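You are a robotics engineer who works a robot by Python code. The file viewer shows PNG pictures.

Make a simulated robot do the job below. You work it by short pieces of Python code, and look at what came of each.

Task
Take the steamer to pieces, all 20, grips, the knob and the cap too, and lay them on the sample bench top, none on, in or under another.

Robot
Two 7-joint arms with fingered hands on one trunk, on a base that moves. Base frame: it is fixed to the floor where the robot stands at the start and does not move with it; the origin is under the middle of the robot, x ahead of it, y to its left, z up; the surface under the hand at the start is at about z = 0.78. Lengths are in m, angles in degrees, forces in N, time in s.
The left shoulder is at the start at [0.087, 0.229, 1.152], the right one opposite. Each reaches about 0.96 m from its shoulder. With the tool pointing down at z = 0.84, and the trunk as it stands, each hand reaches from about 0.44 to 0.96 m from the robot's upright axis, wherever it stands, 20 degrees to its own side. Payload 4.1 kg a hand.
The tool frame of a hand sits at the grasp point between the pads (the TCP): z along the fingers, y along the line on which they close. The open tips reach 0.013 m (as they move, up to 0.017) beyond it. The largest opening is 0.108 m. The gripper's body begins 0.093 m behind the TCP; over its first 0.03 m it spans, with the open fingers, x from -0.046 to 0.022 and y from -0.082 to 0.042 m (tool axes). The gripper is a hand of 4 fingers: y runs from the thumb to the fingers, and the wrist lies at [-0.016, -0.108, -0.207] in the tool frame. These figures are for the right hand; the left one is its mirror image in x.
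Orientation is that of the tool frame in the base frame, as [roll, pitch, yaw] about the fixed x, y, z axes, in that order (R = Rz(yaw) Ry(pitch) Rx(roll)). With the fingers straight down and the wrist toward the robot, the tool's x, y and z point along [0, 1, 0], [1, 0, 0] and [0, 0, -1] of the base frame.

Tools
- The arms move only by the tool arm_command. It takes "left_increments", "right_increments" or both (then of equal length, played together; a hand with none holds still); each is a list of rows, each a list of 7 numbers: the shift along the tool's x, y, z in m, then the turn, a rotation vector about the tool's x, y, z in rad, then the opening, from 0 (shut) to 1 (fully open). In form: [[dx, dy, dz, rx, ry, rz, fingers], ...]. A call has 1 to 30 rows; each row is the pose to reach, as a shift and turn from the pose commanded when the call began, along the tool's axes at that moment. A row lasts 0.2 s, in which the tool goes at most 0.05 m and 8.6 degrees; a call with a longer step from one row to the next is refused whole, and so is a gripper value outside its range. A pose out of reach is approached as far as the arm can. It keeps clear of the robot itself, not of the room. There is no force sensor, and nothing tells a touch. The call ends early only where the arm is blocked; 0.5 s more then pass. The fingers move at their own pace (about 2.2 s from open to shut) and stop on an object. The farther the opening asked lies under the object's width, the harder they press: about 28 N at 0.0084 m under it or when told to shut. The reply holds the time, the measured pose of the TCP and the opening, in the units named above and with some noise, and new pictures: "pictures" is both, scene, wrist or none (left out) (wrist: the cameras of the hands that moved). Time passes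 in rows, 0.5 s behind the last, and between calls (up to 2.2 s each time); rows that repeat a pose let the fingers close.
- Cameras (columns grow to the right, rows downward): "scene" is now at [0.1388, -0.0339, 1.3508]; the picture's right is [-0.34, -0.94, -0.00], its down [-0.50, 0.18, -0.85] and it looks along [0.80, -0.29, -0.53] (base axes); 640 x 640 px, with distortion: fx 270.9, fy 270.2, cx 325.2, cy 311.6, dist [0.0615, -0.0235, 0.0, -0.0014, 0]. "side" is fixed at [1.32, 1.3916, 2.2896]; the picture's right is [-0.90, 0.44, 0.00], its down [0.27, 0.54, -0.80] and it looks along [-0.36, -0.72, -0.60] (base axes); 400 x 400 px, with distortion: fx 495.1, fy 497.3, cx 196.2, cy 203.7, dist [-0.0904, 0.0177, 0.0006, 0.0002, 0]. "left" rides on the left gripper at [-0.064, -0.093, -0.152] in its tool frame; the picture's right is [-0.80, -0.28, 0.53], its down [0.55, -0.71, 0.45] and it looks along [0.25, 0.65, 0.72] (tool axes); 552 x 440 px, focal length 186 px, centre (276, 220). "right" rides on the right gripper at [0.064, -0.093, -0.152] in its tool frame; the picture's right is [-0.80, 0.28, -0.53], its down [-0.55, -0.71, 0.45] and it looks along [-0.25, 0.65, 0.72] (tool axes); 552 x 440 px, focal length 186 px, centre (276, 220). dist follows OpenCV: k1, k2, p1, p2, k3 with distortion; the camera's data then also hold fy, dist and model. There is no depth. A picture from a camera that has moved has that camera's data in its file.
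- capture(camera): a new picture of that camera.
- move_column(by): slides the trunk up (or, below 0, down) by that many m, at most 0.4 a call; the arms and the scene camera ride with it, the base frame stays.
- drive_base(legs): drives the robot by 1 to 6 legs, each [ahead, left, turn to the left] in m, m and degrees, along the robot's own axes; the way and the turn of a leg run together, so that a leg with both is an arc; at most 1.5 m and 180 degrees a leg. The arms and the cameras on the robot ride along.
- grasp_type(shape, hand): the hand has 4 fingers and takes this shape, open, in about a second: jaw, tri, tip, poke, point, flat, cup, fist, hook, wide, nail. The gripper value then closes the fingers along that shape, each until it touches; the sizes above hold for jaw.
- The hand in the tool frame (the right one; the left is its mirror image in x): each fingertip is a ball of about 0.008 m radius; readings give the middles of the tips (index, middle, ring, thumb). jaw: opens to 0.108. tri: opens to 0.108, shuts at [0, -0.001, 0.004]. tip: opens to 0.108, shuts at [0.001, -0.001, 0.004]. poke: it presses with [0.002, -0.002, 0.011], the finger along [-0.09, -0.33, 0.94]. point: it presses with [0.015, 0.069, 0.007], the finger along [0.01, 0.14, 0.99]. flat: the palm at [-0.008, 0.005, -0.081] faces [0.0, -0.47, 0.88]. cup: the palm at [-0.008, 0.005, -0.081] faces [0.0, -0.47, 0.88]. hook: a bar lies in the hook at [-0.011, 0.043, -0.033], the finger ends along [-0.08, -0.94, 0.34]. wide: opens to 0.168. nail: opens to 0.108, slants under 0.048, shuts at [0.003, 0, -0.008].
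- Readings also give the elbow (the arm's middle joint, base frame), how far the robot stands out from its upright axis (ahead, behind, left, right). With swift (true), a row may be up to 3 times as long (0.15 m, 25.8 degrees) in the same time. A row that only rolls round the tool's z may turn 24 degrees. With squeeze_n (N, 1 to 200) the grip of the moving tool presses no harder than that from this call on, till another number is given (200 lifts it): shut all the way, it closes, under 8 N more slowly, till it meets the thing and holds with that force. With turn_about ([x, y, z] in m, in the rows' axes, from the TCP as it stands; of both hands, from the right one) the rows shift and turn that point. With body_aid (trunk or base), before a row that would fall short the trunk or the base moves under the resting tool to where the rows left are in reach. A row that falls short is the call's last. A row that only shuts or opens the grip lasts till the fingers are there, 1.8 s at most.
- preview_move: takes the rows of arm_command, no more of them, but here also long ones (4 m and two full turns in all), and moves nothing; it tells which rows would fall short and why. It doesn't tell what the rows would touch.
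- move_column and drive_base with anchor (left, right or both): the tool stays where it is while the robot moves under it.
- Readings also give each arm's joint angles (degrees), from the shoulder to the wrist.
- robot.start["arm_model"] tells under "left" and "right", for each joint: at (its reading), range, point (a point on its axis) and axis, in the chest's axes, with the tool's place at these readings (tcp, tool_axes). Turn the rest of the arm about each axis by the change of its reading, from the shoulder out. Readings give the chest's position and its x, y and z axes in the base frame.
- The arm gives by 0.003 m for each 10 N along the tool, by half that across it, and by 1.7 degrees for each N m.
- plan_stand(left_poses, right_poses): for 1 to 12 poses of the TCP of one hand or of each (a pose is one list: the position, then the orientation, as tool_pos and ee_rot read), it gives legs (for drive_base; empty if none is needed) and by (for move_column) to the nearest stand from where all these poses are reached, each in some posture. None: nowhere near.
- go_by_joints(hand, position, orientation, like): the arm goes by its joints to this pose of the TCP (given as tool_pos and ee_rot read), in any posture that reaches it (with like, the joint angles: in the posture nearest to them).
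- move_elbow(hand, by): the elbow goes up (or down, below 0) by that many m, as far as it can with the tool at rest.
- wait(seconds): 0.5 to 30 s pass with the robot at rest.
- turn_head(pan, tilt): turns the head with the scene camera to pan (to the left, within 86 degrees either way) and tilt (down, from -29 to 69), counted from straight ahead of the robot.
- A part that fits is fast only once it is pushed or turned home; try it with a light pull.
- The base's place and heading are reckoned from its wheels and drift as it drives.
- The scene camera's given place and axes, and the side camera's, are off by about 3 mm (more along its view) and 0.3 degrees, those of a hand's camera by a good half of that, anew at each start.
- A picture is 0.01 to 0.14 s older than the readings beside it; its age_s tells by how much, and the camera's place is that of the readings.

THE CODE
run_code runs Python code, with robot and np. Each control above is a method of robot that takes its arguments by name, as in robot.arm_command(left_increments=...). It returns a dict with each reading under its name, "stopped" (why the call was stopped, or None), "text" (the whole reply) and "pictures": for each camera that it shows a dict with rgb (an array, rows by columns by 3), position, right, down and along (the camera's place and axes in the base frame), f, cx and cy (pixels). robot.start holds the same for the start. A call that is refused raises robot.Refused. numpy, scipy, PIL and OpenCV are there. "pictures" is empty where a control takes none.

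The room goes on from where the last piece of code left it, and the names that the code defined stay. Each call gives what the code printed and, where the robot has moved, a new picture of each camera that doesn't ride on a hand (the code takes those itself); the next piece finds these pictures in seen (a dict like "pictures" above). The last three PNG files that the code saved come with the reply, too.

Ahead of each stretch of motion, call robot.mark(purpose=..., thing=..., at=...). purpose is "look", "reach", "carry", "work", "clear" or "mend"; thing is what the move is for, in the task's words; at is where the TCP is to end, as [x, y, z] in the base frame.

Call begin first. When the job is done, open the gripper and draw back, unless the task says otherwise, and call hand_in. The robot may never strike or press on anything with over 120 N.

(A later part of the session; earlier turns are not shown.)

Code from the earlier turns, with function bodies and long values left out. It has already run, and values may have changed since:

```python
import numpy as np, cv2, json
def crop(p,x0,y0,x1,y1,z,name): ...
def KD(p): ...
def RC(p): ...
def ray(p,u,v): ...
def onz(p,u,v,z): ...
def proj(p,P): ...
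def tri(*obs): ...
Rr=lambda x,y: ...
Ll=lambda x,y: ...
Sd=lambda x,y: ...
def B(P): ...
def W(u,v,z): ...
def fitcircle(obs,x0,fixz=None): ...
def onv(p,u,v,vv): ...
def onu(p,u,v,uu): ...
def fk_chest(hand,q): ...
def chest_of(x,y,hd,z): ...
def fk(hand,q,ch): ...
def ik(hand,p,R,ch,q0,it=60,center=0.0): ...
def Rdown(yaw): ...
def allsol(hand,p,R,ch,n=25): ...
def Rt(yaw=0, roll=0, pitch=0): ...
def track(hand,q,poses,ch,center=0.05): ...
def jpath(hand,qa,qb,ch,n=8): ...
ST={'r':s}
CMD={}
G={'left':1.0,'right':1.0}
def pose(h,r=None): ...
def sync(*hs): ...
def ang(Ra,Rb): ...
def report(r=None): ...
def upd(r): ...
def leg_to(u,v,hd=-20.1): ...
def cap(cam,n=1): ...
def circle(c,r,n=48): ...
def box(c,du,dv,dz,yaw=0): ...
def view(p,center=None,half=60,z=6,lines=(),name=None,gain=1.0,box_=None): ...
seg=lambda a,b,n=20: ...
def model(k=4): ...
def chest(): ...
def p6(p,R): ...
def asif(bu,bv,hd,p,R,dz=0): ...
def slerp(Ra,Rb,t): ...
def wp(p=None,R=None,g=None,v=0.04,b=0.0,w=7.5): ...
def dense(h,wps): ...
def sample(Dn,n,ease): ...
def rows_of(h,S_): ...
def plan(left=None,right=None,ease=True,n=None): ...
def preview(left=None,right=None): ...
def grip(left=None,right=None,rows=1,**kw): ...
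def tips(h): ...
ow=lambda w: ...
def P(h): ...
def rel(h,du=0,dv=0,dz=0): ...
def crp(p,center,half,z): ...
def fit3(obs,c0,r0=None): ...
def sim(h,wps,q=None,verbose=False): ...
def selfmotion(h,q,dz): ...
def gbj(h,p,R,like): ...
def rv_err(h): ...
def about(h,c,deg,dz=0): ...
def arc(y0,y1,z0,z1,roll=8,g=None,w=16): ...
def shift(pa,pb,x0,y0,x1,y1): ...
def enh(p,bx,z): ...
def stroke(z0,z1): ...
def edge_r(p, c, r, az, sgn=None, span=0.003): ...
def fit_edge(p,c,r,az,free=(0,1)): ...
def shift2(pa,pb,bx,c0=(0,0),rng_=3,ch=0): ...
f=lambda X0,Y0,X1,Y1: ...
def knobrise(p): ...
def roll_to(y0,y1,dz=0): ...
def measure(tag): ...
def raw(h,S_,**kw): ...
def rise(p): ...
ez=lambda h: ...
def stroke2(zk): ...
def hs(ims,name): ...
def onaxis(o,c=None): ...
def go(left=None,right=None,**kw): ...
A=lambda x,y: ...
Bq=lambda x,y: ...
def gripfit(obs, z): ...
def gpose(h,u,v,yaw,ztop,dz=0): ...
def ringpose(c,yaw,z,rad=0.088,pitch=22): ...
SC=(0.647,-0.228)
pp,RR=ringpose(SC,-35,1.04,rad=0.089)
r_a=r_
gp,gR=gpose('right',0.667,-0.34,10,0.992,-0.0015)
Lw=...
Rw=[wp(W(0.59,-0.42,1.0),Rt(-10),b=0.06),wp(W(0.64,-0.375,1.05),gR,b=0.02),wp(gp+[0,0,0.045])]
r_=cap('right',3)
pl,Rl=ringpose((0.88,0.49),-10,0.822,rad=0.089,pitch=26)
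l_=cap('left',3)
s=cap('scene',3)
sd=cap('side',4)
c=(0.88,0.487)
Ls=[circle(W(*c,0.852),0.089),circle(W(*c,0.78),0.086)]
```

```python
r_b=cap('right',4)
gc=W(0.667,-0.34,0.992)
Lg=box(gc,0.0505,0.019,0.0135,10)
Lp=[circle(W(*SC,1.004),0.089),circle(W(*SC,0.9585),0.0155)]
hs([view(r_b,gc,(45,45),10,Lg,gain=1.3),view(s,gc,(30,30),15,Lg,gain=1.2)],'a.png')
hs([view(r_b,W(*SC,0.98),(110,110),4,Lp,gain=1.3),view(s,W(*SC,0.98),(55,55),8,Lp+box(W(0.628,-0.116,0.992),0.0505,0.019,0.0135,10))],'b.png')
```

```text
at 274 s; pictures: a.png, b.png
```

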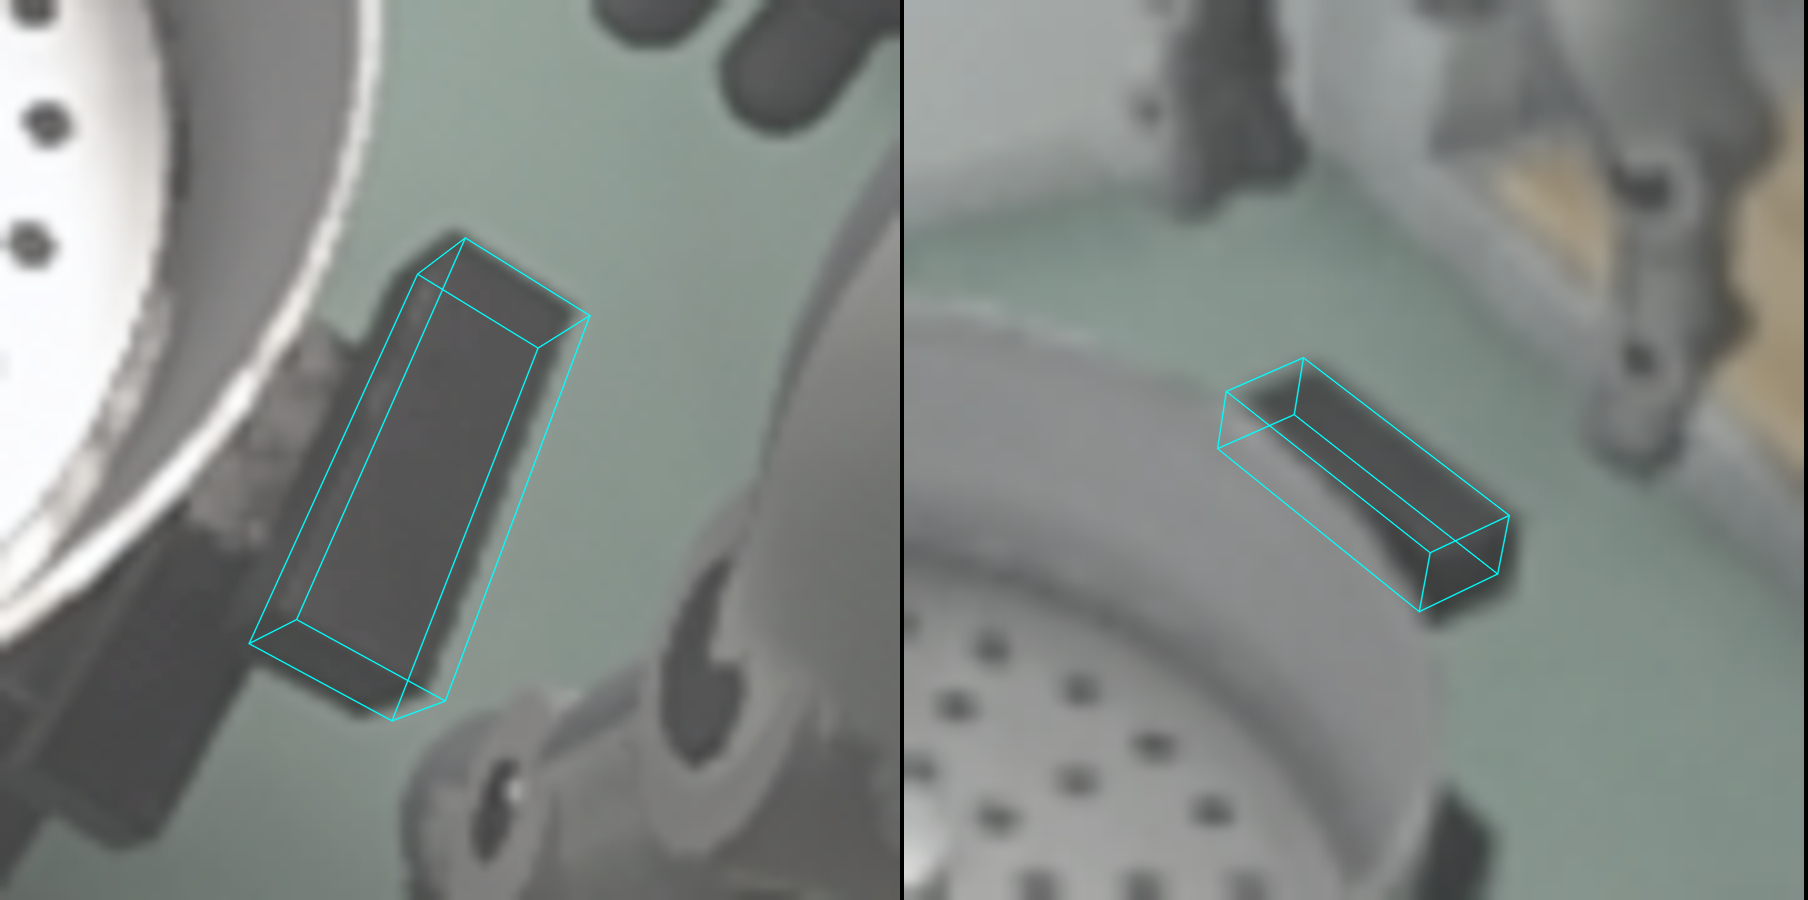

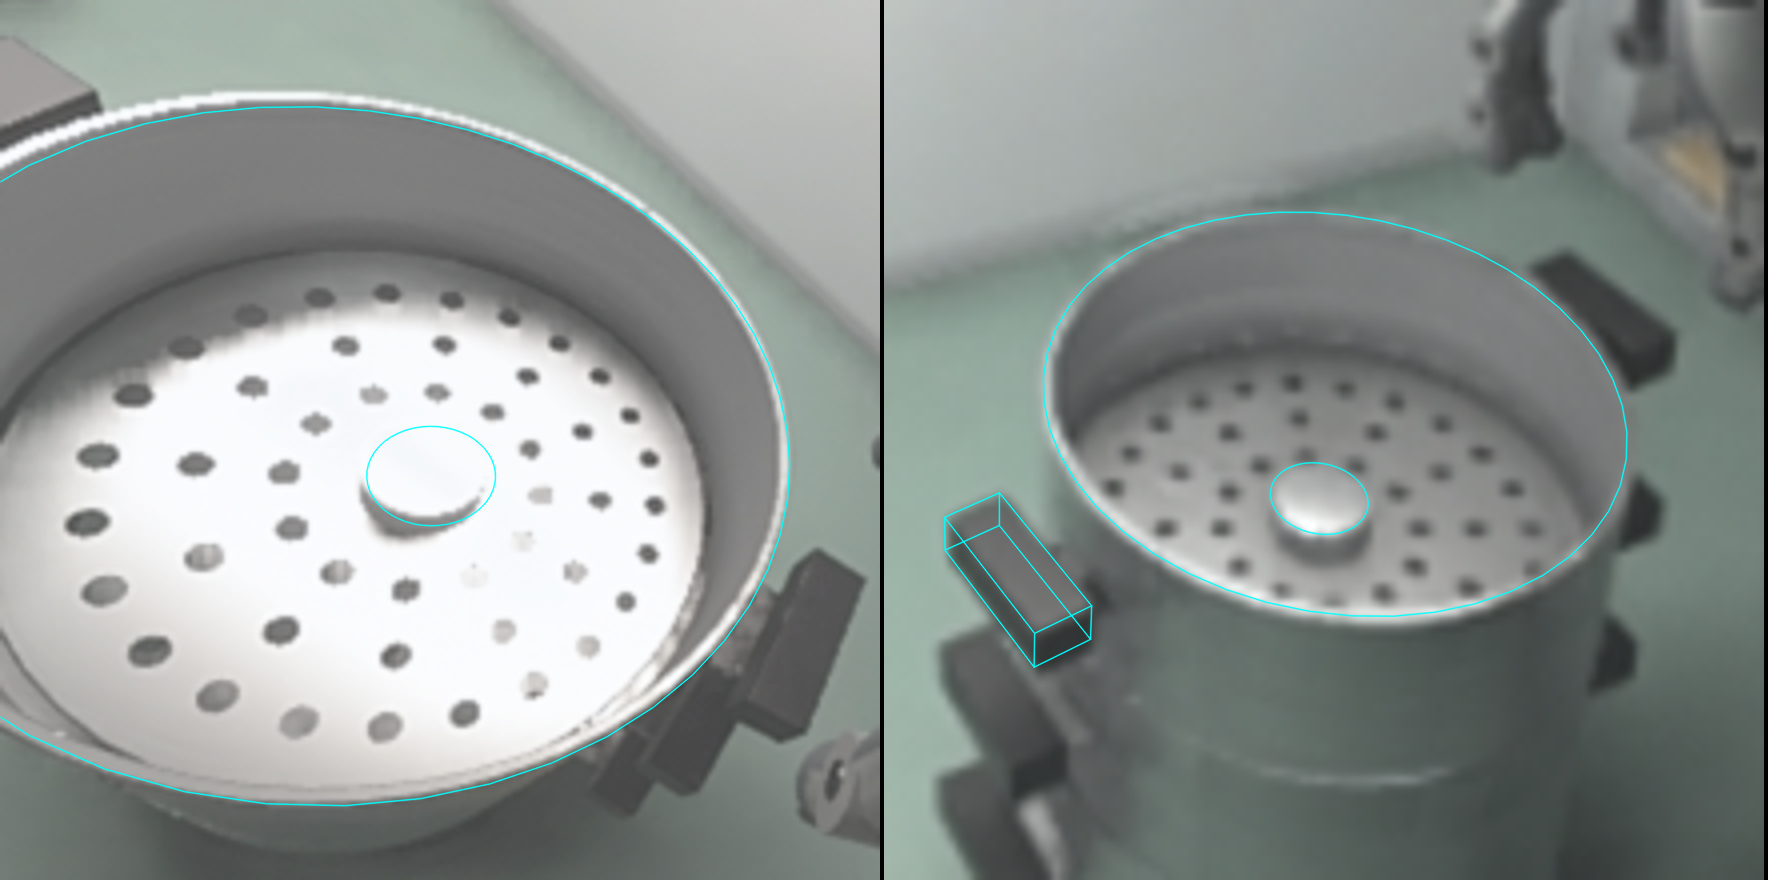

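```python
c=crp(r_b,gc,45,10)
g2r=gripfit([c(455,230),c(575,308),c(365,718),c(222,640)],0.992)
def ball(p,P,r=0.008):
    d=P-p['position']; d/=np.linalg.norm(d); a=np.cross(d,[0,0,1.]); a/=np.linalg.norm(a); b=np.cross(d,a)
    return np.array([P+r*(np.cos(t)*a+np.sin(t)*b) for t in np.linspace(0,2*np.pi,33)])
T=tips('right')
view(r_b,P('right'),(60,65),7,[ball(r_b,t) for t in T]+box(W(g2r[0],g2r[1],0.992),0.0505,0.019,0.0135,g2r[2]),name='a.png',gain=1.3)
hs([view(r_a,W(0.66,-0.34,0.92),(60,110),4,box(W(g2r[0],g2r[1],0.992),0.0505,0.019,0.0135,g2r[2])+box(W(0.657,-0.34,0.926),0.0505,0.019,0.0135,5)+box(W(0.657,-0.339,0.86),0.0505,0.019,0.0135,4.5),gain=1.3)],'b.png')
```

```text
[ 0.6635 -0.336   0.992 ] len 0.0562 wid 0.018 yaw 4.7
a.png origin 212 192 zoom 7
at 274 s; pictures: a.png, b.png
```

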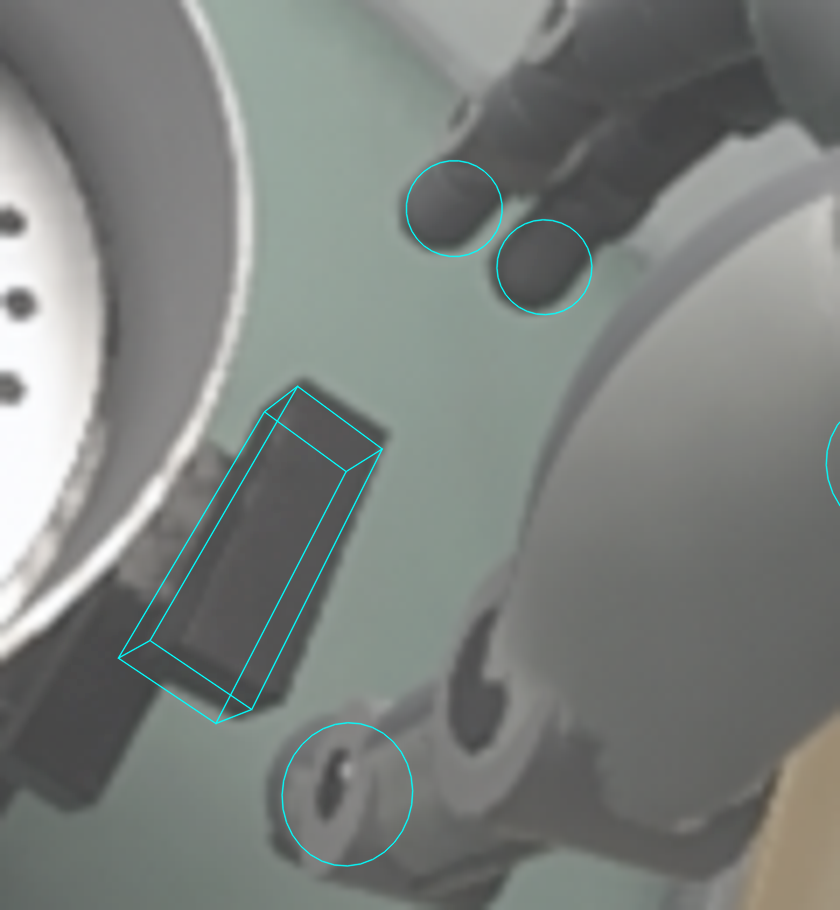

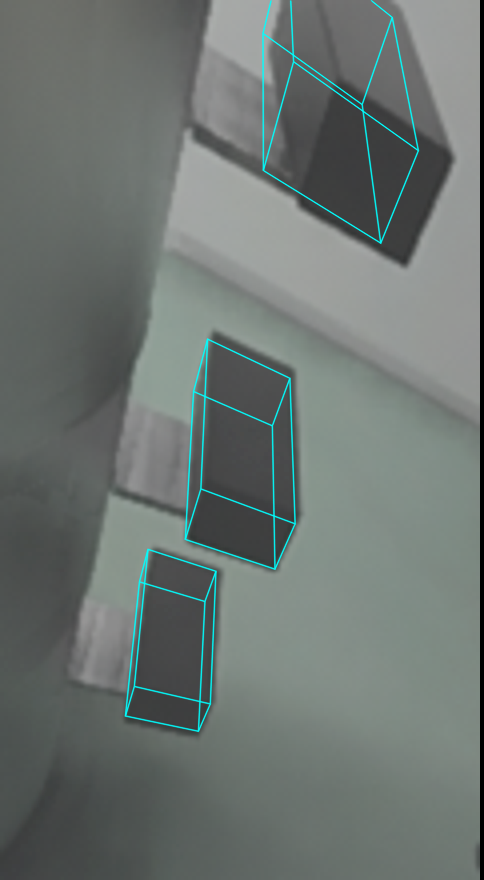

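```python
gp,gR=gpose('right',0.667,-0.3392,10,0.992,-0.0015)
Rp=Rt(-25,10)
robot.mark(purpose='clear',thing='top ring',at=(pl+[0,0,0.07]).tolist())
go(left=[wp(pl+[0,0,0.002],None,ow(0.036))],quiet=True)
go(left=[wp(pl+[0,0,0.06],None,ow(0.04),v=0.02)],quiet=True)
Lw=[wp(W(0.74,0.36,0.96),Rt(-15,3,16),ow(0.05),b=0.08),wp(W(0.66,0.0,1.06),Rt(-25,10,4),b=0.1),wp(W(*SC,1.05),Rp,b=0.03),wp(W(*SC,0.985),v=0.02)]
print(sim('left',Lw))
robot.mark(purpose='reach',thing='second tier (steady it by its plate)',at=W(*SC,0.959).tolist())
go(Lw)
l_=cap('left',3); r_=cap('right',3)
hs([view(l_,W(*SC,0.97),(120,110),4,[circle(W(*SC,1.004),0.089),circle(W(*SC,0.9585),0.0155)]+box(W(0.628,-0.116,0.992),0.0505,0.019,0.0135,10),gain=1.2),view(r_,W(*SC,0.97),(110,110),4,[circle(W(*SC,0.9585),0.0155)])],'a.png')
```

```text
(array([  69.6592,   10.0623,  -48.8521,   77.7548, -143.8282,   80.1703, -121.3918]), np.float64(0.00011721758413208848), array([ 0.19 , -0.135]), array([0.56, 0.19, 1.12]))
t 284.6 stopped None base [0.1001, 0.0692, -33.1] chest z 1.2367
  left B [ 0.6464 -0.23    0.9872] err mm [-0.6 -2.   2.2] deg 0.0 w 0.0488 tri q [  73   13  -54   79 -139   78 -117] elb [0.57 0.2  1.15]
  right B [ 0.6674 -0.3408  1.0323] err mm [ 0.5 -1.6  0.3] deg 0.2 w 0.074 tri q [ 39  46 -16 110  53 -89  18] elb [ 0.28 -0.44  1.06]
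at 285 s; pictures: scene, side, a.png
```

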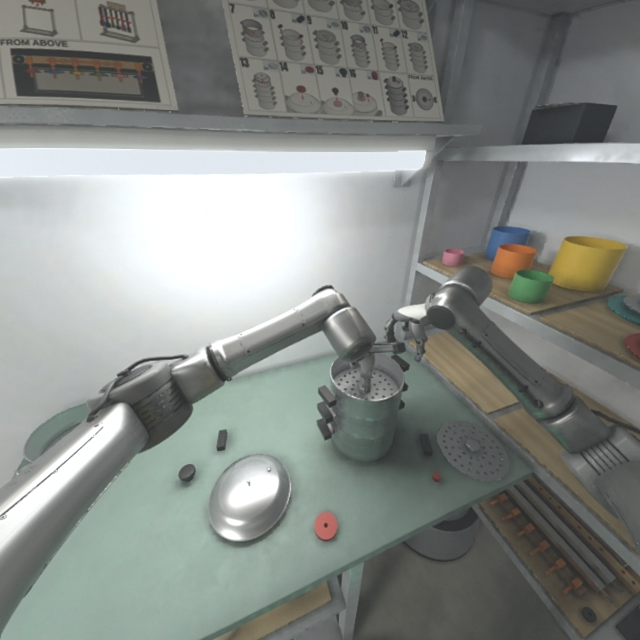

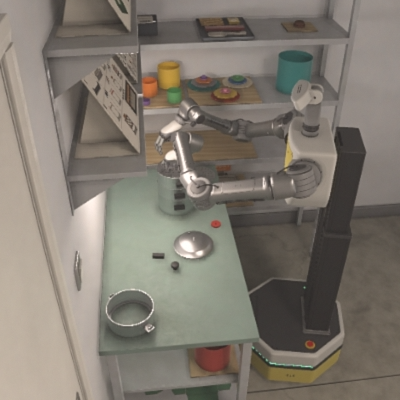

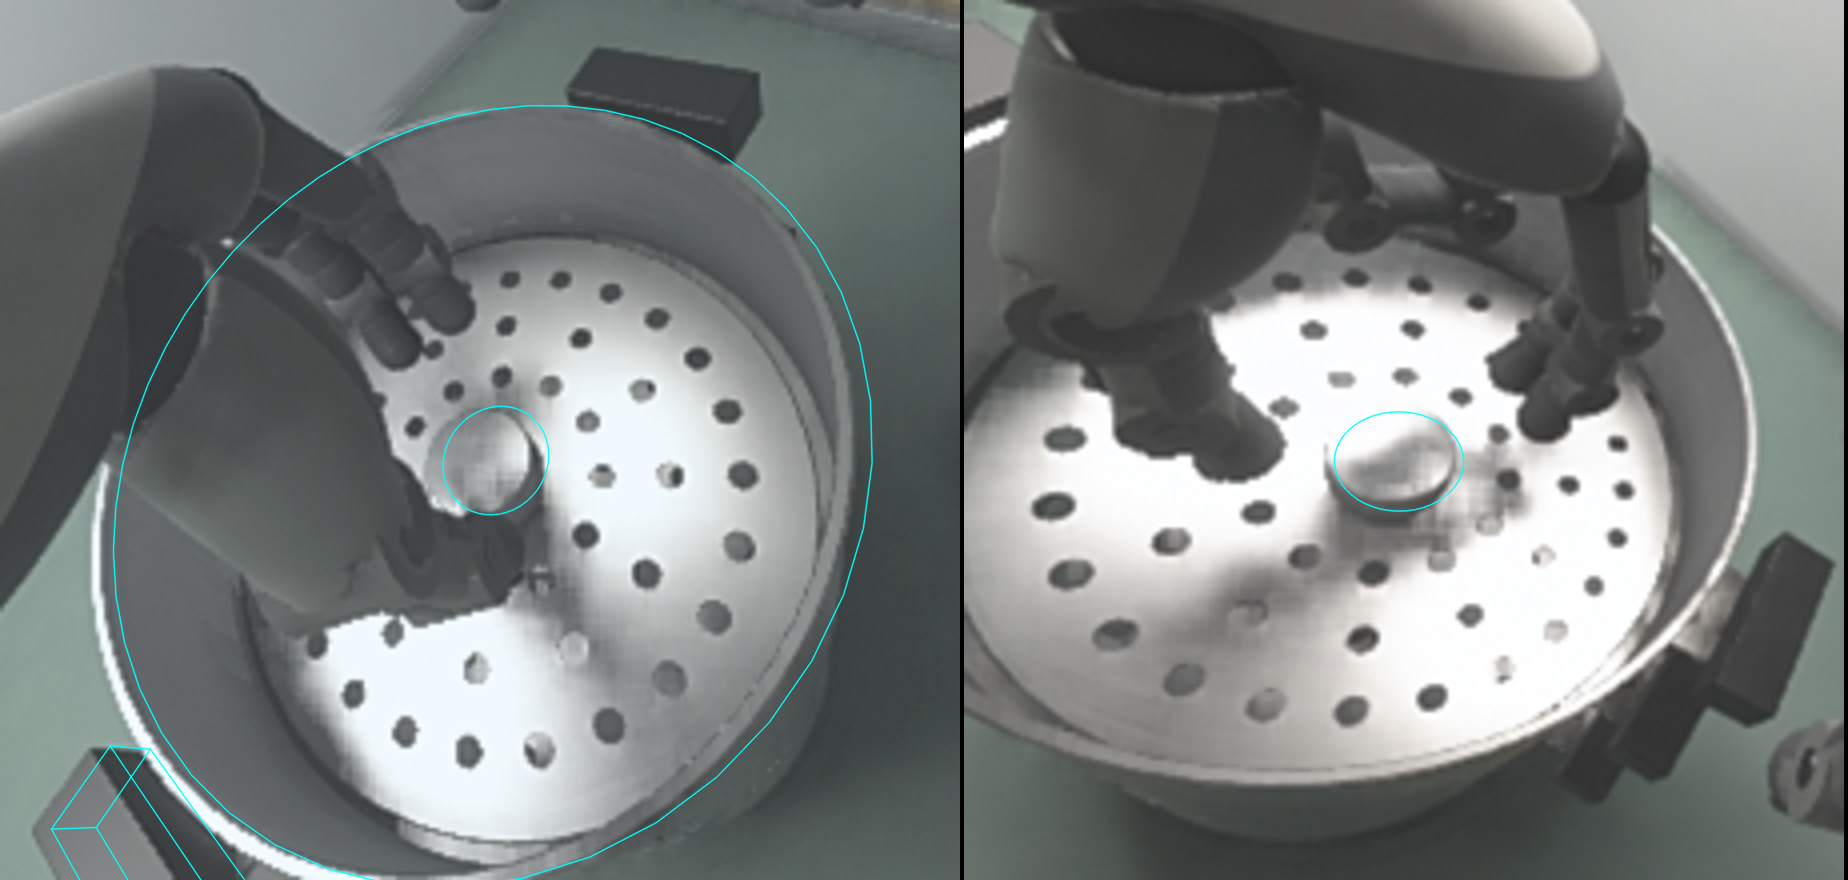

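```python
SC=(0.647,-0.226)
robot.mark(purpose='reach',thing='right grip of the second tier',at=gp.tolist())
go(left=[wp(W(*SC,0.965),v=0.012),wp(W(*SC,0.9535),v=0.004)],right=[wp(gp+[0,0,0.01],gR,v=0.012),wp(gp,v=0.004)])
r_=cap('right',3)
T=tips('right')
view(r_,P('right'),(60,65),7,[ball(r_,t) for t in T]+box(W(0.667,-0.3392,0.992),0.0505,0.019,0.0135,10),name='a.png',gain=1.3)
```

```text
t 287.2 stopped None base [0.1001, 0.0692, -33.1] chest z 1.2362
  left B [ 0.6472 -0.2279  0.9595] err mm [ 0.2 -1.9  6. ] deg 0.8 w 0.0493 tri q [  71   13  -56   79 -141   75 -116] elb [0.56 0.21 1.14]
  right B [ 0.6662 -0.3381  0.9878] err mm [-0.7  0.4  0.8] deg 0.1 w 0.074 tri q [ 35  44 -18 109  49 -84  17] elb [ 0.27 -0.43  1.03]
a.png origin 212 192 zoom 7
at 287 s; pictures: scene, side, a.png
```

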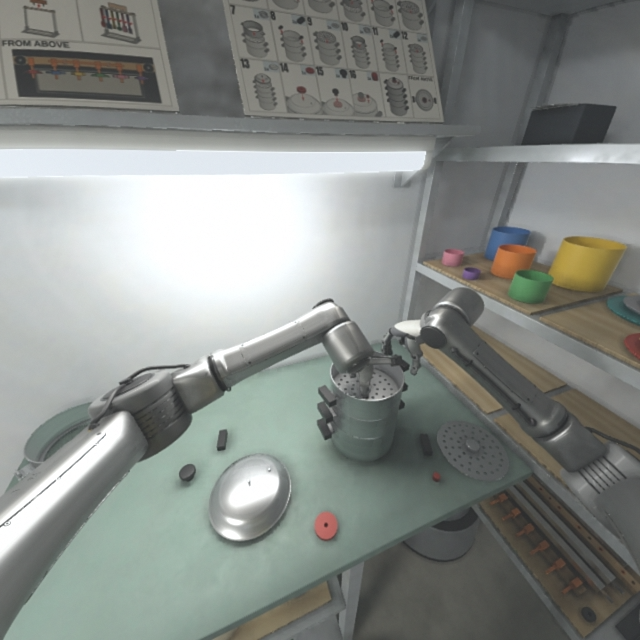

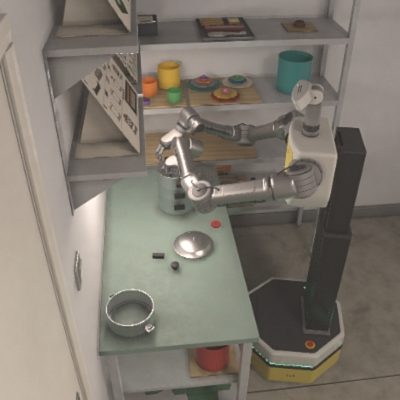

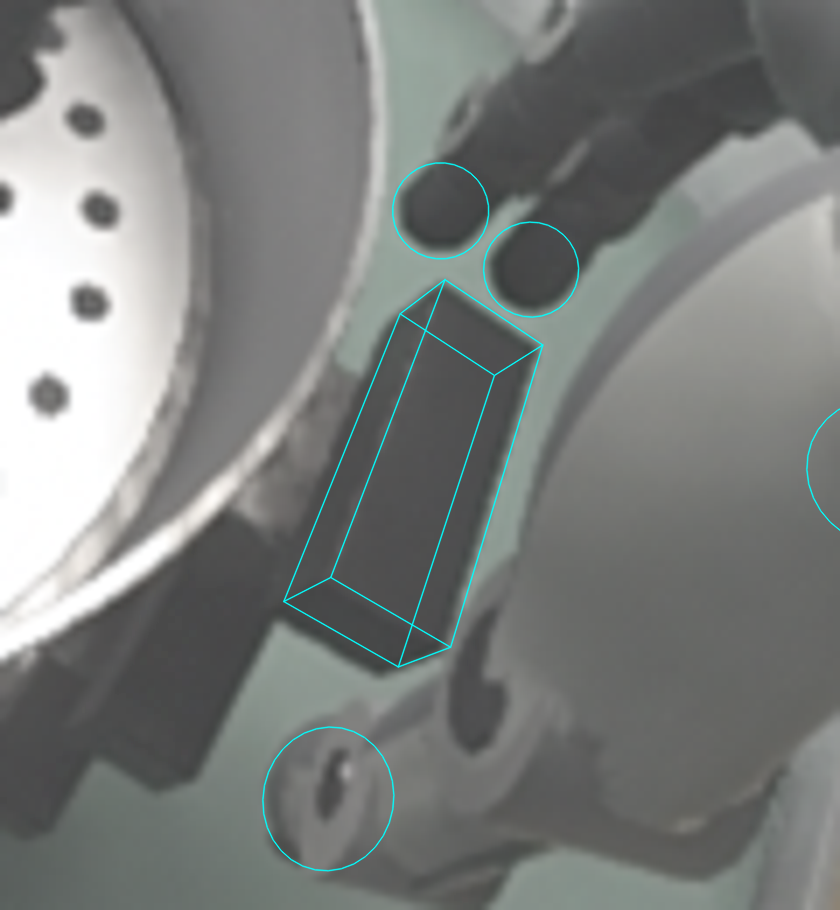

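```python
grip(right=0.0,squeeze_n=16)
print(np.round(ST['r']['right_fingertips'],4))
w=ST['r']['right_opening'] if 'right_opening' in ST['r'] else None
print([k for k in ST['r'].keys()])
ft=np.array(ST['r']['right_fingertips'])
if ft[0,1]>0.024 and ft[1,1]>0.024 and ft[3,1]<-0.024:
    robot.mark(purpose='work',thing='right grip of the second tier',at=(gp+[0,0,0.025]).tolist())
    go(right=[wp(gp+[0,0,0.008],v=0.003),wp(gp+[0,0,0.025],v=0.006)])
    print(np.round(ST['r']['right_fingertips'],4))
r_=cap('right',3); l_=cap('left',3)
hs([view(r_,P('right'),(70,70),6,[],gain=1.3),view(l_,P('right'),(70,70),6,[],gain=1.3)],'a.png')
```

```text
t 288.7 stopped None base [0.1001, 0.0692, -33.1] chest z 1.2362
  left B [ 0.6464 -0.2286  0.9613] err mm [-0.6 -2.6  7.8] deg 0.9 w 0.0491 tri q [  72   13  -56   79 -141   75 -116] elb [0.56 0.21 1.14]
  right B [ 0.6664 -0.3381  0.9877] err mm [-0.5  0.3  0.7] deg 0.2 w 0.0496 tri q [ 35  44 -18 109  49 -84  17] elb [ 0.27 -0.43  1.03]
[[ 0.0093  0.0326  0.0042]
 [-0.0095  0.031   0.0042]
 [-0.0269 -0.0082 -0.061 ]
 [-0.0034 -0.0339  0.0034]]
['stopped', 'text', 't', 'left_tool_pos', 'left_ee_rot', 'left_width', 'left_shape', 'left_fingertips', 'left_joint angles', 'left_elbow', 'right_tool_pos', 'right_ee_rot', 'right_width', 'right_shape', 'right_fingertips', 'right_joint angles', 'right_elbow', "right joints allow a turn about the tool's z of", 'trunk travel left (down, up)', 'robot x, y, heading', 'stands out', 'chest position', 'chest axes', 'head pan, tilt', 'pictures']
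t 290.6 stopped None base [0.1001, 0.0692, -33.1] chest z 1.2362
  left B [ 0.6466 -0.2285  0.961 ] err mm [-0.4 -2.5  7.5] deg 0.8 w 0.0499 tri q [  71   13  -56   79 -141   75 -116] elb [0.56 0.21 1.14]
  right B [ 0.6678 -0.3383  1.0141] err mm [1.  0.1 2.1] deg 0.2 w 0.0461 tri q [ 38  45 -18 110  51 -87  18] elb [ 0.27 -0.44  1.05]
[[ 0.0103  0.0307  0.0035]
 [-0.0095  0.031   0.0042]
 [-0.0273 -0.0047 -0.0705]
 [-0.0034 -0.0326  0.0026]]
at 291 s; pictures: scene, side, a.png
```

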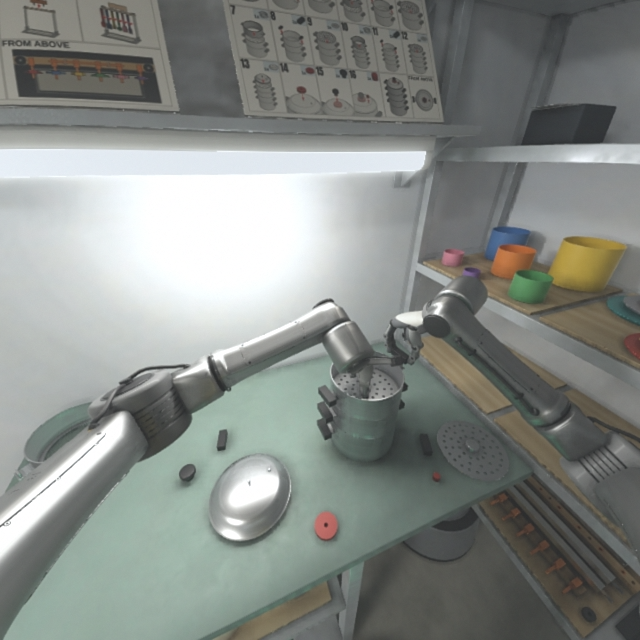

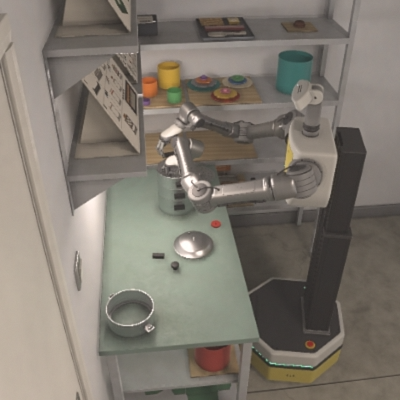

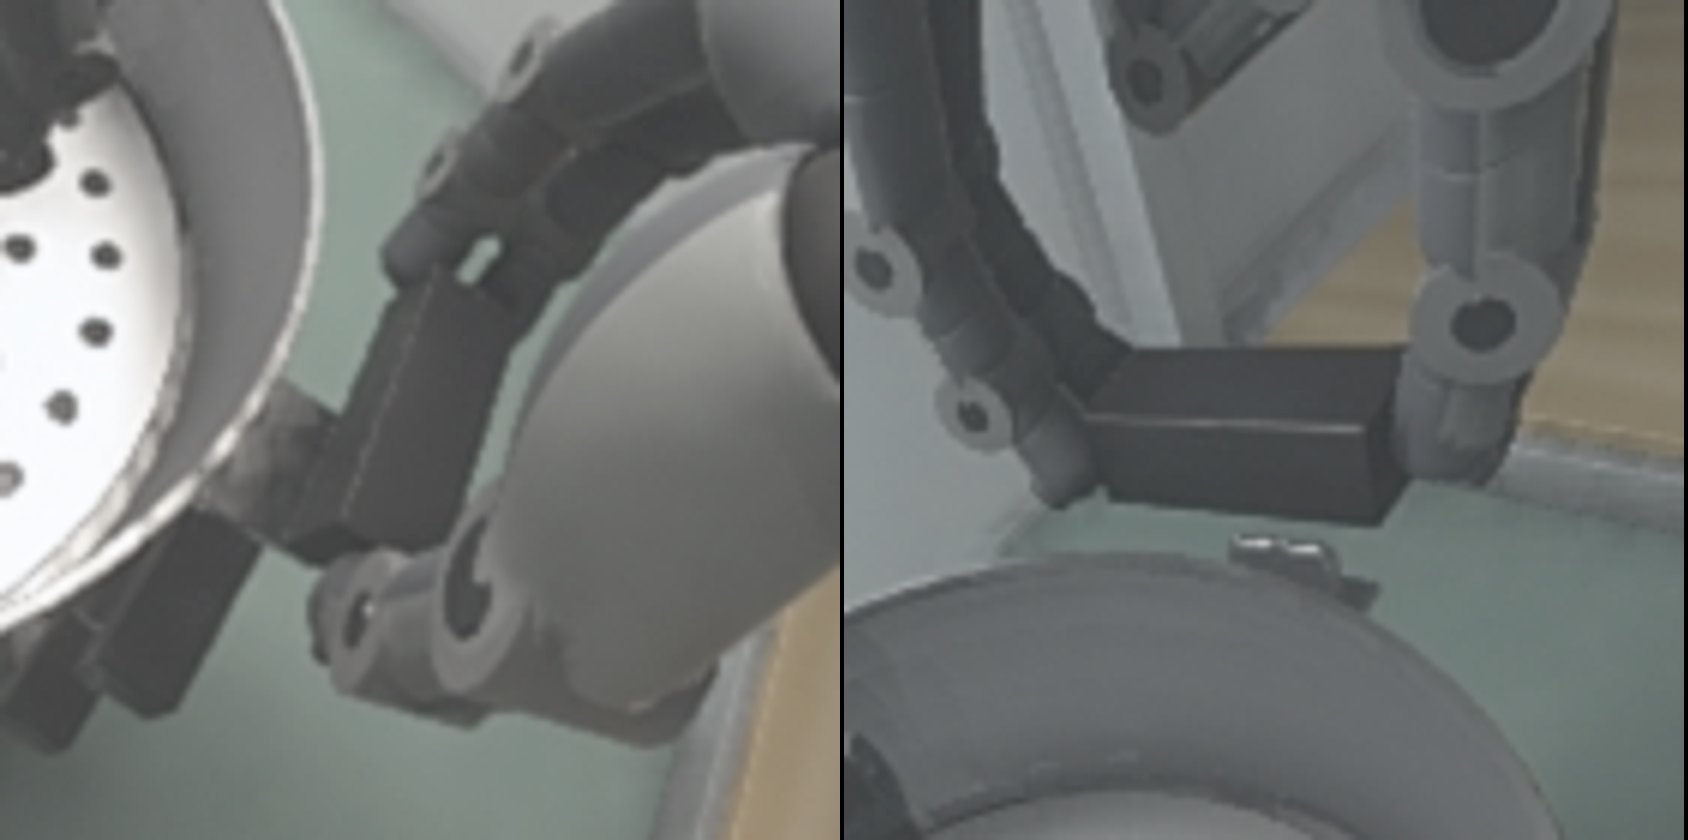

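```python
def hand_spheres(h,p,R,g=0.6):
    sx=1 if h=='right' else -1; y=0.008+0.054*g
    S=[([0.009,y,0.004],0.009),([-0.01,y,0.004],0.009),([-0.003,-y,0.003],0.011),([0.009,y+0.012,-0.025],0.01),([-0.01,y+0.012,-0.025],0.01),([-0.005,-y-0.006,-0.03],0.015),
       ([-0.028,0.025,-0.05],0.012),([0,0.035,-0.075],0.018),([-0.03,0.03,-0.075],0.018),([-0.008,-0.035,-0.08],0.03),([-0.012,-0.02,-0.11],0.036),([-0.014,-0.06,-0.145],0.04),([-0.016,-0.085,-0.175],0.045),([-0.016,-0.108,-0.207],0.05),
       ([0.067,-0.10,-0.16],0.022),([0.04,-0.097,-0.168],0.015)]
    return [(p+R@(np.array(c)*[sx,1,1]),r) for c,r in S]
STK=dict(top=1.004,tabs=[(10,0.992),(5,0.926),(4.5,0.86)])
def dstack(x):
    b=B(x); rr=np.linalg.norm(b[:2]-SC); 
    d=np.hypot(max(rr-0.089,0),max(b[2]-STK['top'],0)) if rr>0.089 else np.hypot(0.087-rr,max(b[2]-STK['top'],0))
    for yaw,zt in STK['tabs']:
        a=np.radians(yaw); e=np.array([np.cos(a),np.sin(a)]); n=np.array([-e[1],e[0]]); q=b[:2]-SC
        d=min(d,np.linalg.norm([max(abs(q@e)-0.025,0),max(abs(abs(q@n)-0.106)-0.018,0),max(abs(b[2]-zt+0.009)-0.009,0)]))
    return d
def clear(h,wps,skip=0,first=0):
    S_=plan(**{h:wps})[h]; best=(9,None,None)
    for i,(p,R,g) in enumerate(S_):
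        if i<skip: continue
        for j,(c,r) in enumerate(hand_spheres(h,p,R,g)):
            if j<first: continue
            d=dstack(c)-r
            if d<best[0]: best=(round(d,3),i,j)
    return best,len(S_)
for (u,v,yaw) in [(0.79,-0.40,35),(0.79,-0.41,25),(0.78,-0.42,20),(0.80,-0.40,30)]:
    RA=Rt(yaw)
    Rw=[wp(rel('right',0.01,-0.02,0.008),v=0.02,b=0.01),wp(W(u-0.02,v-0.005,0.99),RA,v=0.03,b=0.05),wp(W(u,v,0.82),v=0.03,b=0.01),wp(W(u,v,0.7945),v=0.006)]
    print(u,v,yaw,sim('right',Rw),clear('right',Rw,skip=2))
Rw=[wp(rel('right',-0.01,-0.02,0.008),v=0.02,b=0.01),wp(W(0.59,-0.41,0.98),Rt(-5),b=0.05),wp(W(0.52,-0.36,0.85),b=0.05),wp(W(0.475,-0.275,0.82),Rt(0),b=0.01),wp(W(0.475,-0.275,0.7945),v=0.006)]
print(sim('right',Rw),clear('right',Rw,skip=2))
```

```text
0.79 -0.4 35 (array([ 61.9745,  26.2655, -28.318 ,  20.5124,  79.5943, -58.7818, -62.0214]), np.float64(0.0007046391551311906), array([-0.439, -0.479]), array([ 0.43, -0.32,  1.11])) ((np.float64(0.024), 2, 0), 15)
0.79 -0.41 25 (array([ 52.9618,  29.1623, -25.2235,  39.3891,  67.1873, -56.4082, -40.4706]), np.float64(0.00020235251609939872), array([-0.439, -0.474]), array([ 0.39, -0.34,  1.07])) ((np.float64(0.021), 10, 14), 15)
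0.78 -0.42 20 (array([ 48.7084,  31.0704, -24.8141,  47.3493,  62.4409, -55.7463, -30.9266]), np.float64(0.00021384545079785987), array([-0.439, -0.476]), array([ 0.36, -0.36,  1.05])) ((np.float64(0.02), 11, 14), 15)
0.8 -0.4 30 (array([ 62.1852,  25.6221, -29.2933,  20.4172,  78.1365, -55.5231, -56.3935]), np.float64(0.0007220473543611363), array([-0.438, -0.472]), array([ 0.43, -0.31,  1.11])) ((np.float64(0.023), 10, 14), 15)
(array([ -2.8878,  37.1104, -24.8608, 128.3066,  16.166 , -72.0477,  27.9129]), np.float64(0.00019567291816641817), array([-0.456, -0.409]), array([ 0.05, -0.37,  0.92])) ((np.float64(0.025), 2, 0), 14)
at 291 s; pictures: none, as the robot has not moved
```

```python
u,v,yaw=0.785,-0.41,24; RA=Rt(yaw)
lp,lR=gpose('left',0.627,-0.1135,10,0.992,-0.0015)
Rw=[wp(rel('right',0.01,-0.02,0.008),v=0.015,b=0.01),wp(W(u-0.02,v-0.005,0.99),RA,v=0.03,b=0.05),wp(W(u,v,0.825),v=0.03,b=0.01),wp(W(u,v,0.808),v=0.008)]
Lw=[wp(W(*SC,1.04),v=0.02,b=0.02),wp(lp+[0,0,0.06],lR,ow(0.074),b=0.015),wp(lp+[0,0,0.04])]
robot.mark(purpose='carry',thing='right grip of the second tier',at=W(u,v,0.795).tolist())
go(Lw,Rw,squeeze_n=10)
print(np.round(ST['r']['right_fingertips'],4))
r_=cap('right',3); l_=cap('left',4)
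hs([view(r_,P('right'),(70,70),6,box(W(u,v,0.7935),0.0505,0.019,0.0135,yaw)[1:2],gain=1.3),view(l_,W(0.627,-0.1135,0.992),(50,50),9,box(W(0.627,-0.1135,0.992),0.0505,0.019,0.0135,10)+[ball(l_,t) for t in tips('left')],gain=1.3)],'a.png')
```

```text
t 294.7 stopped None base [0.1, 0.0692, -33.1] chest z 1.2355
  left B [ 0.6261 -0.1156  1.0283] err mm [-1.  -1.3  1.3] deg 0.3 w 0.0736 tri q [  90   21  -71   90 -125  103  -75] elb [0.58 0.21 1.26]
  right B [ 0.7857 -0.4114  0.8088] err mm [ 0.7 -1.4  0.8] deg 0.3 w 0.0465 tri q [ 49  32 -25  50  64 -59 -33] elb [ 0.36 -0.37  1.06]
[[ 0.0101  0.0295  0.0045]
 [-0.0086  0.0303  0.0039]
 [-0.0273 -0.0047 -0.0705]
 [-0.0027 -0.0333  0.0028]]
at 295 s; pictures: scene, side, a.png
```

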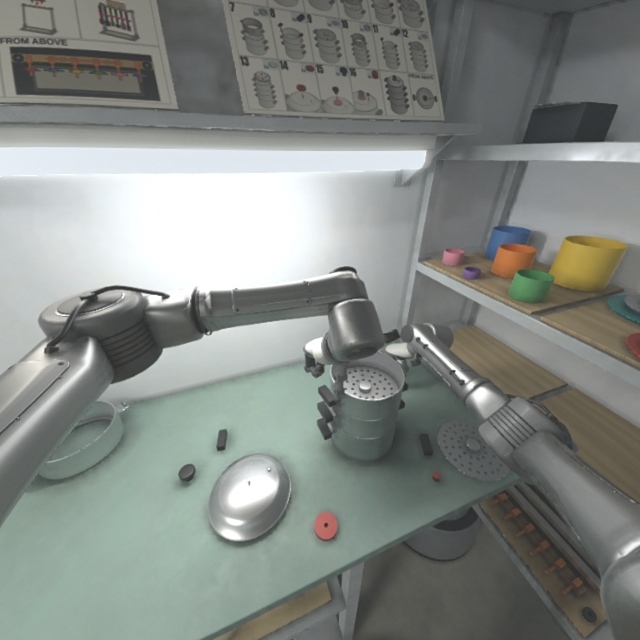

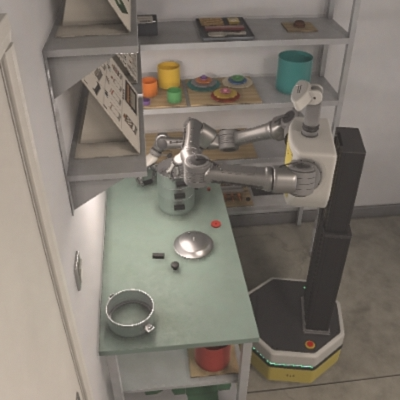

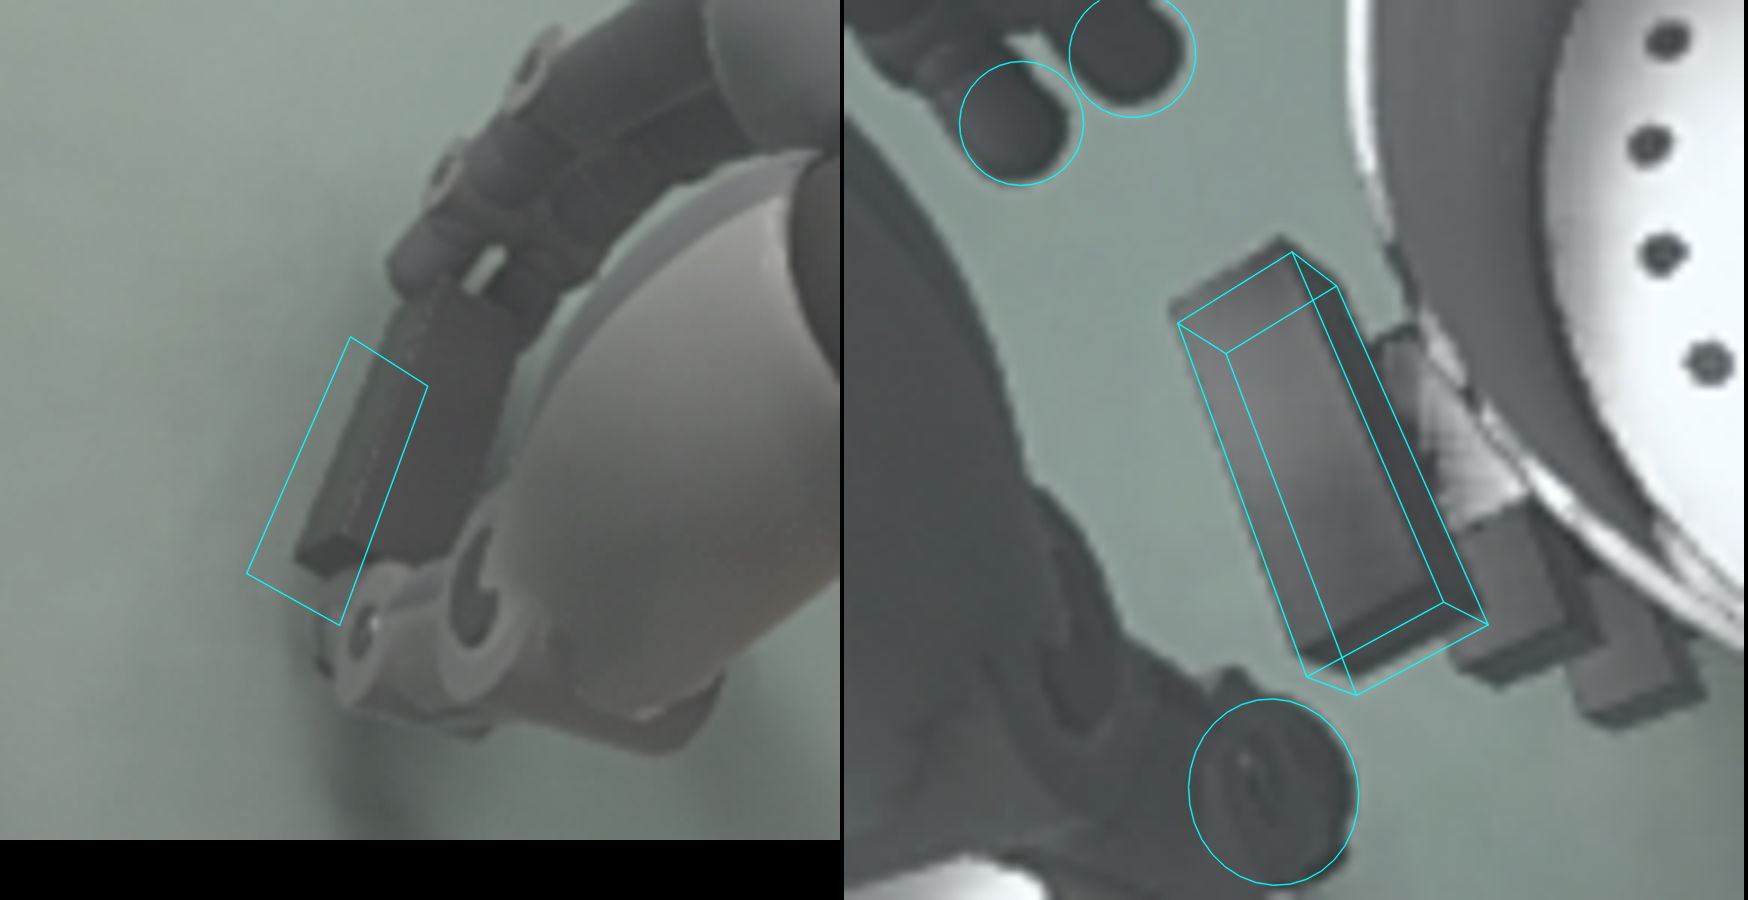

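```python
go(right=[wp(W(u,v,0.7935),v=0.004)])
def hh(Lw,Rw):
    S_=plan(Lw,Rw); N=len(next(iter(S_.values()))); best=(9,)
    for i in range(N):
        A=hand_spheres('left',*(S_['left'][i] if 'left' in S_ else (*CMD['left'],G['left']))); C=hand_spheres('right',*(S_['right'][i] if 'right' in S_ else (*CMD['right'],G['right'])))
        for j,(a,ra) in enumerate(A):
            for k,(c,rc) in enumerate(C):
                d=np.linalg.norm(a-c)-ra-rc
                if d<best[0]: best=(round(d,3),i,j,k)
    return best
for yk in (45,52,60):
    Rk=Rt(yk)
    Rw=[wp(W(u,v,0.83),None,ow(0.07),v=0.015,b=0.01),wp(W(u-0.03,v,1.0),None,ow(0.06),b=0.06),wp(W(0.68,-0.28,1.05),Rk,ow(0.044),b=0.03),wp(W(*SC,1.03),b=0.015),wp(W(*SC,0.975),v=0.02),wp(W(*SC,0.9585),v=0.005)]
    print(yk,sim('right',Rw),clear('right',Rw),hh(None,Rw))
```

```text
t 296.2 stopped None base [0.1001, 0.0692, -33.1] chest z 1.2355
  left B [ 0.6264 -0.1156  1.0282] err mm [-0.8 -1.3  1.2] deg 0.3 w 0.0736 tri q [  90   21  -71   90 -125  103  -75] elb [0.58 0.21 1.26]
  right B [ 0.7865 -0.4107  0.7953] err mm [ 1.5 -0.7  1.8] deg 0.3 w 0.0468 tri q [ 49  31 -25  48  64 -58 -35] elb [ 0.37 -0.36  1.05]
45 (array([ 36.809 ,  39.9805, -23.228 , 110.8503,  64.9875, -82.7916,  -8.3233]), np.float64(0.00016083553775438333), array([-0.43 , -0.469]), array([ 0.29, -0.41,  1.02])) ((np.float64(0.018), 3, 14), 24) (np.float64(0.01), 17, 14, 14)
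52 (array([ 38.0524,  40.0821, -22.7862, 108.4292,  70.138 , -83.7783, -15.9758]), np.float64(0.00016083553775438333), array([-0.43 , -0.469]), array([ 0.29, -0.41,  1.03])) ((np.float64(0.018), 3, 14), 24) (np.float64(0.023), 17, 14, 14)
60 (array([ 39.7006,  40.0163, -22.5795, 105.3757,  75.5838, -85.5951, -24.5463]), np.float64(0.0001589570420307812), array([-0.429, -0.469]), array([ 0.3 , -0.41,  1.04])) ((np.float64(0.018), 3, 14), 24) (np.float64(0.038), 17, 14, 14)
at 296 s; pictures: scene, side
```

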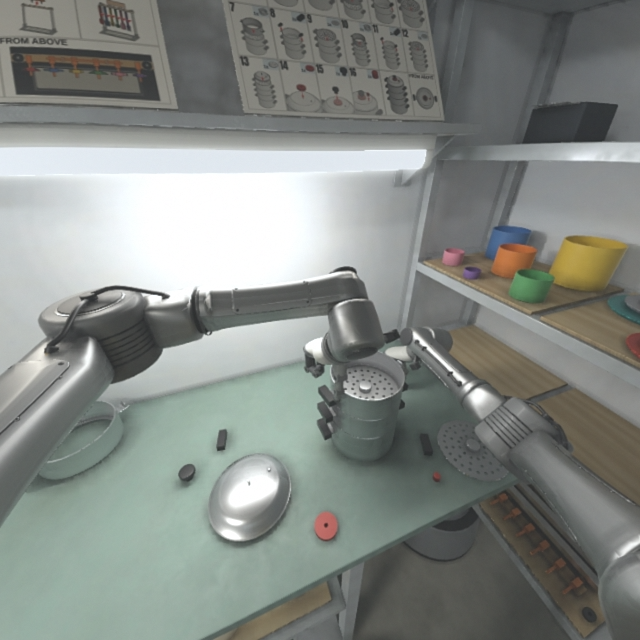

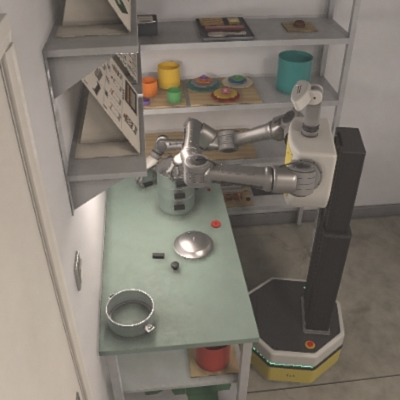

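```python
robot.mark(purpose='clear',thing='right grip of the second tier',at=W(u,v,0.83).tolist())
go(right=[wp(W(u,v,0.7945),None,ow(0.068))],quiet=True)
Rk=Rt(55)
Rw=[wp(W(u,v,0.83),None,ow(0.07),v=0.015,b=0.01),wp(W(u-0.025,v,1.0),Rt(30),ow(0.06),b=0.06),wp(W(0.68,-0.28,1.05),Rk,ow(0.046),b=0.03),wp(W(*SC,1.03),b=0.015),wp(W(*SC,0.985),v=0.02)]
robot.mark(purpose='reach',thing='plate of the second tier (by its knob)',at=W(*SC,0.9585).tolist())
go(right=Rw,quiet=True)
r_=cap('right',3)
lp,lR=gpose('left',0.6283,-0.1135,10,0.992,-0.0015)
hs([view(r_,W(*SC,0.9585),(70,70),6,[circle(W(*SC,0.9585),0.0155)]+[ball(r_,t) for t in tips('right')]),view(r_,W(u,v,0.79),(70,70),6,[])],'a.png'); report()
```

```text
t 303.2 stopped None base [0.1001, 0.0692, -33.1] chest z 1.2355
  left B [ 0.6263 -0.1155  1.0282] err mm [-0.8 -1.2  1.2] deg 0.3 w 0.0736 tri q [  90   21  -71   90 -125  103  -75] elb [0.58 0.21 1.26]
  right B [ 0.6472 -0.227   0.9867] err mm [ 0.2 -1.   1.7] deg 0.2 w 0.0461 tri q [ 41  41 -22 109  74 -86 -17] elb [ 0.3  -0.42  1.04]
at 303 s; pictures: scene, side, a.png
```

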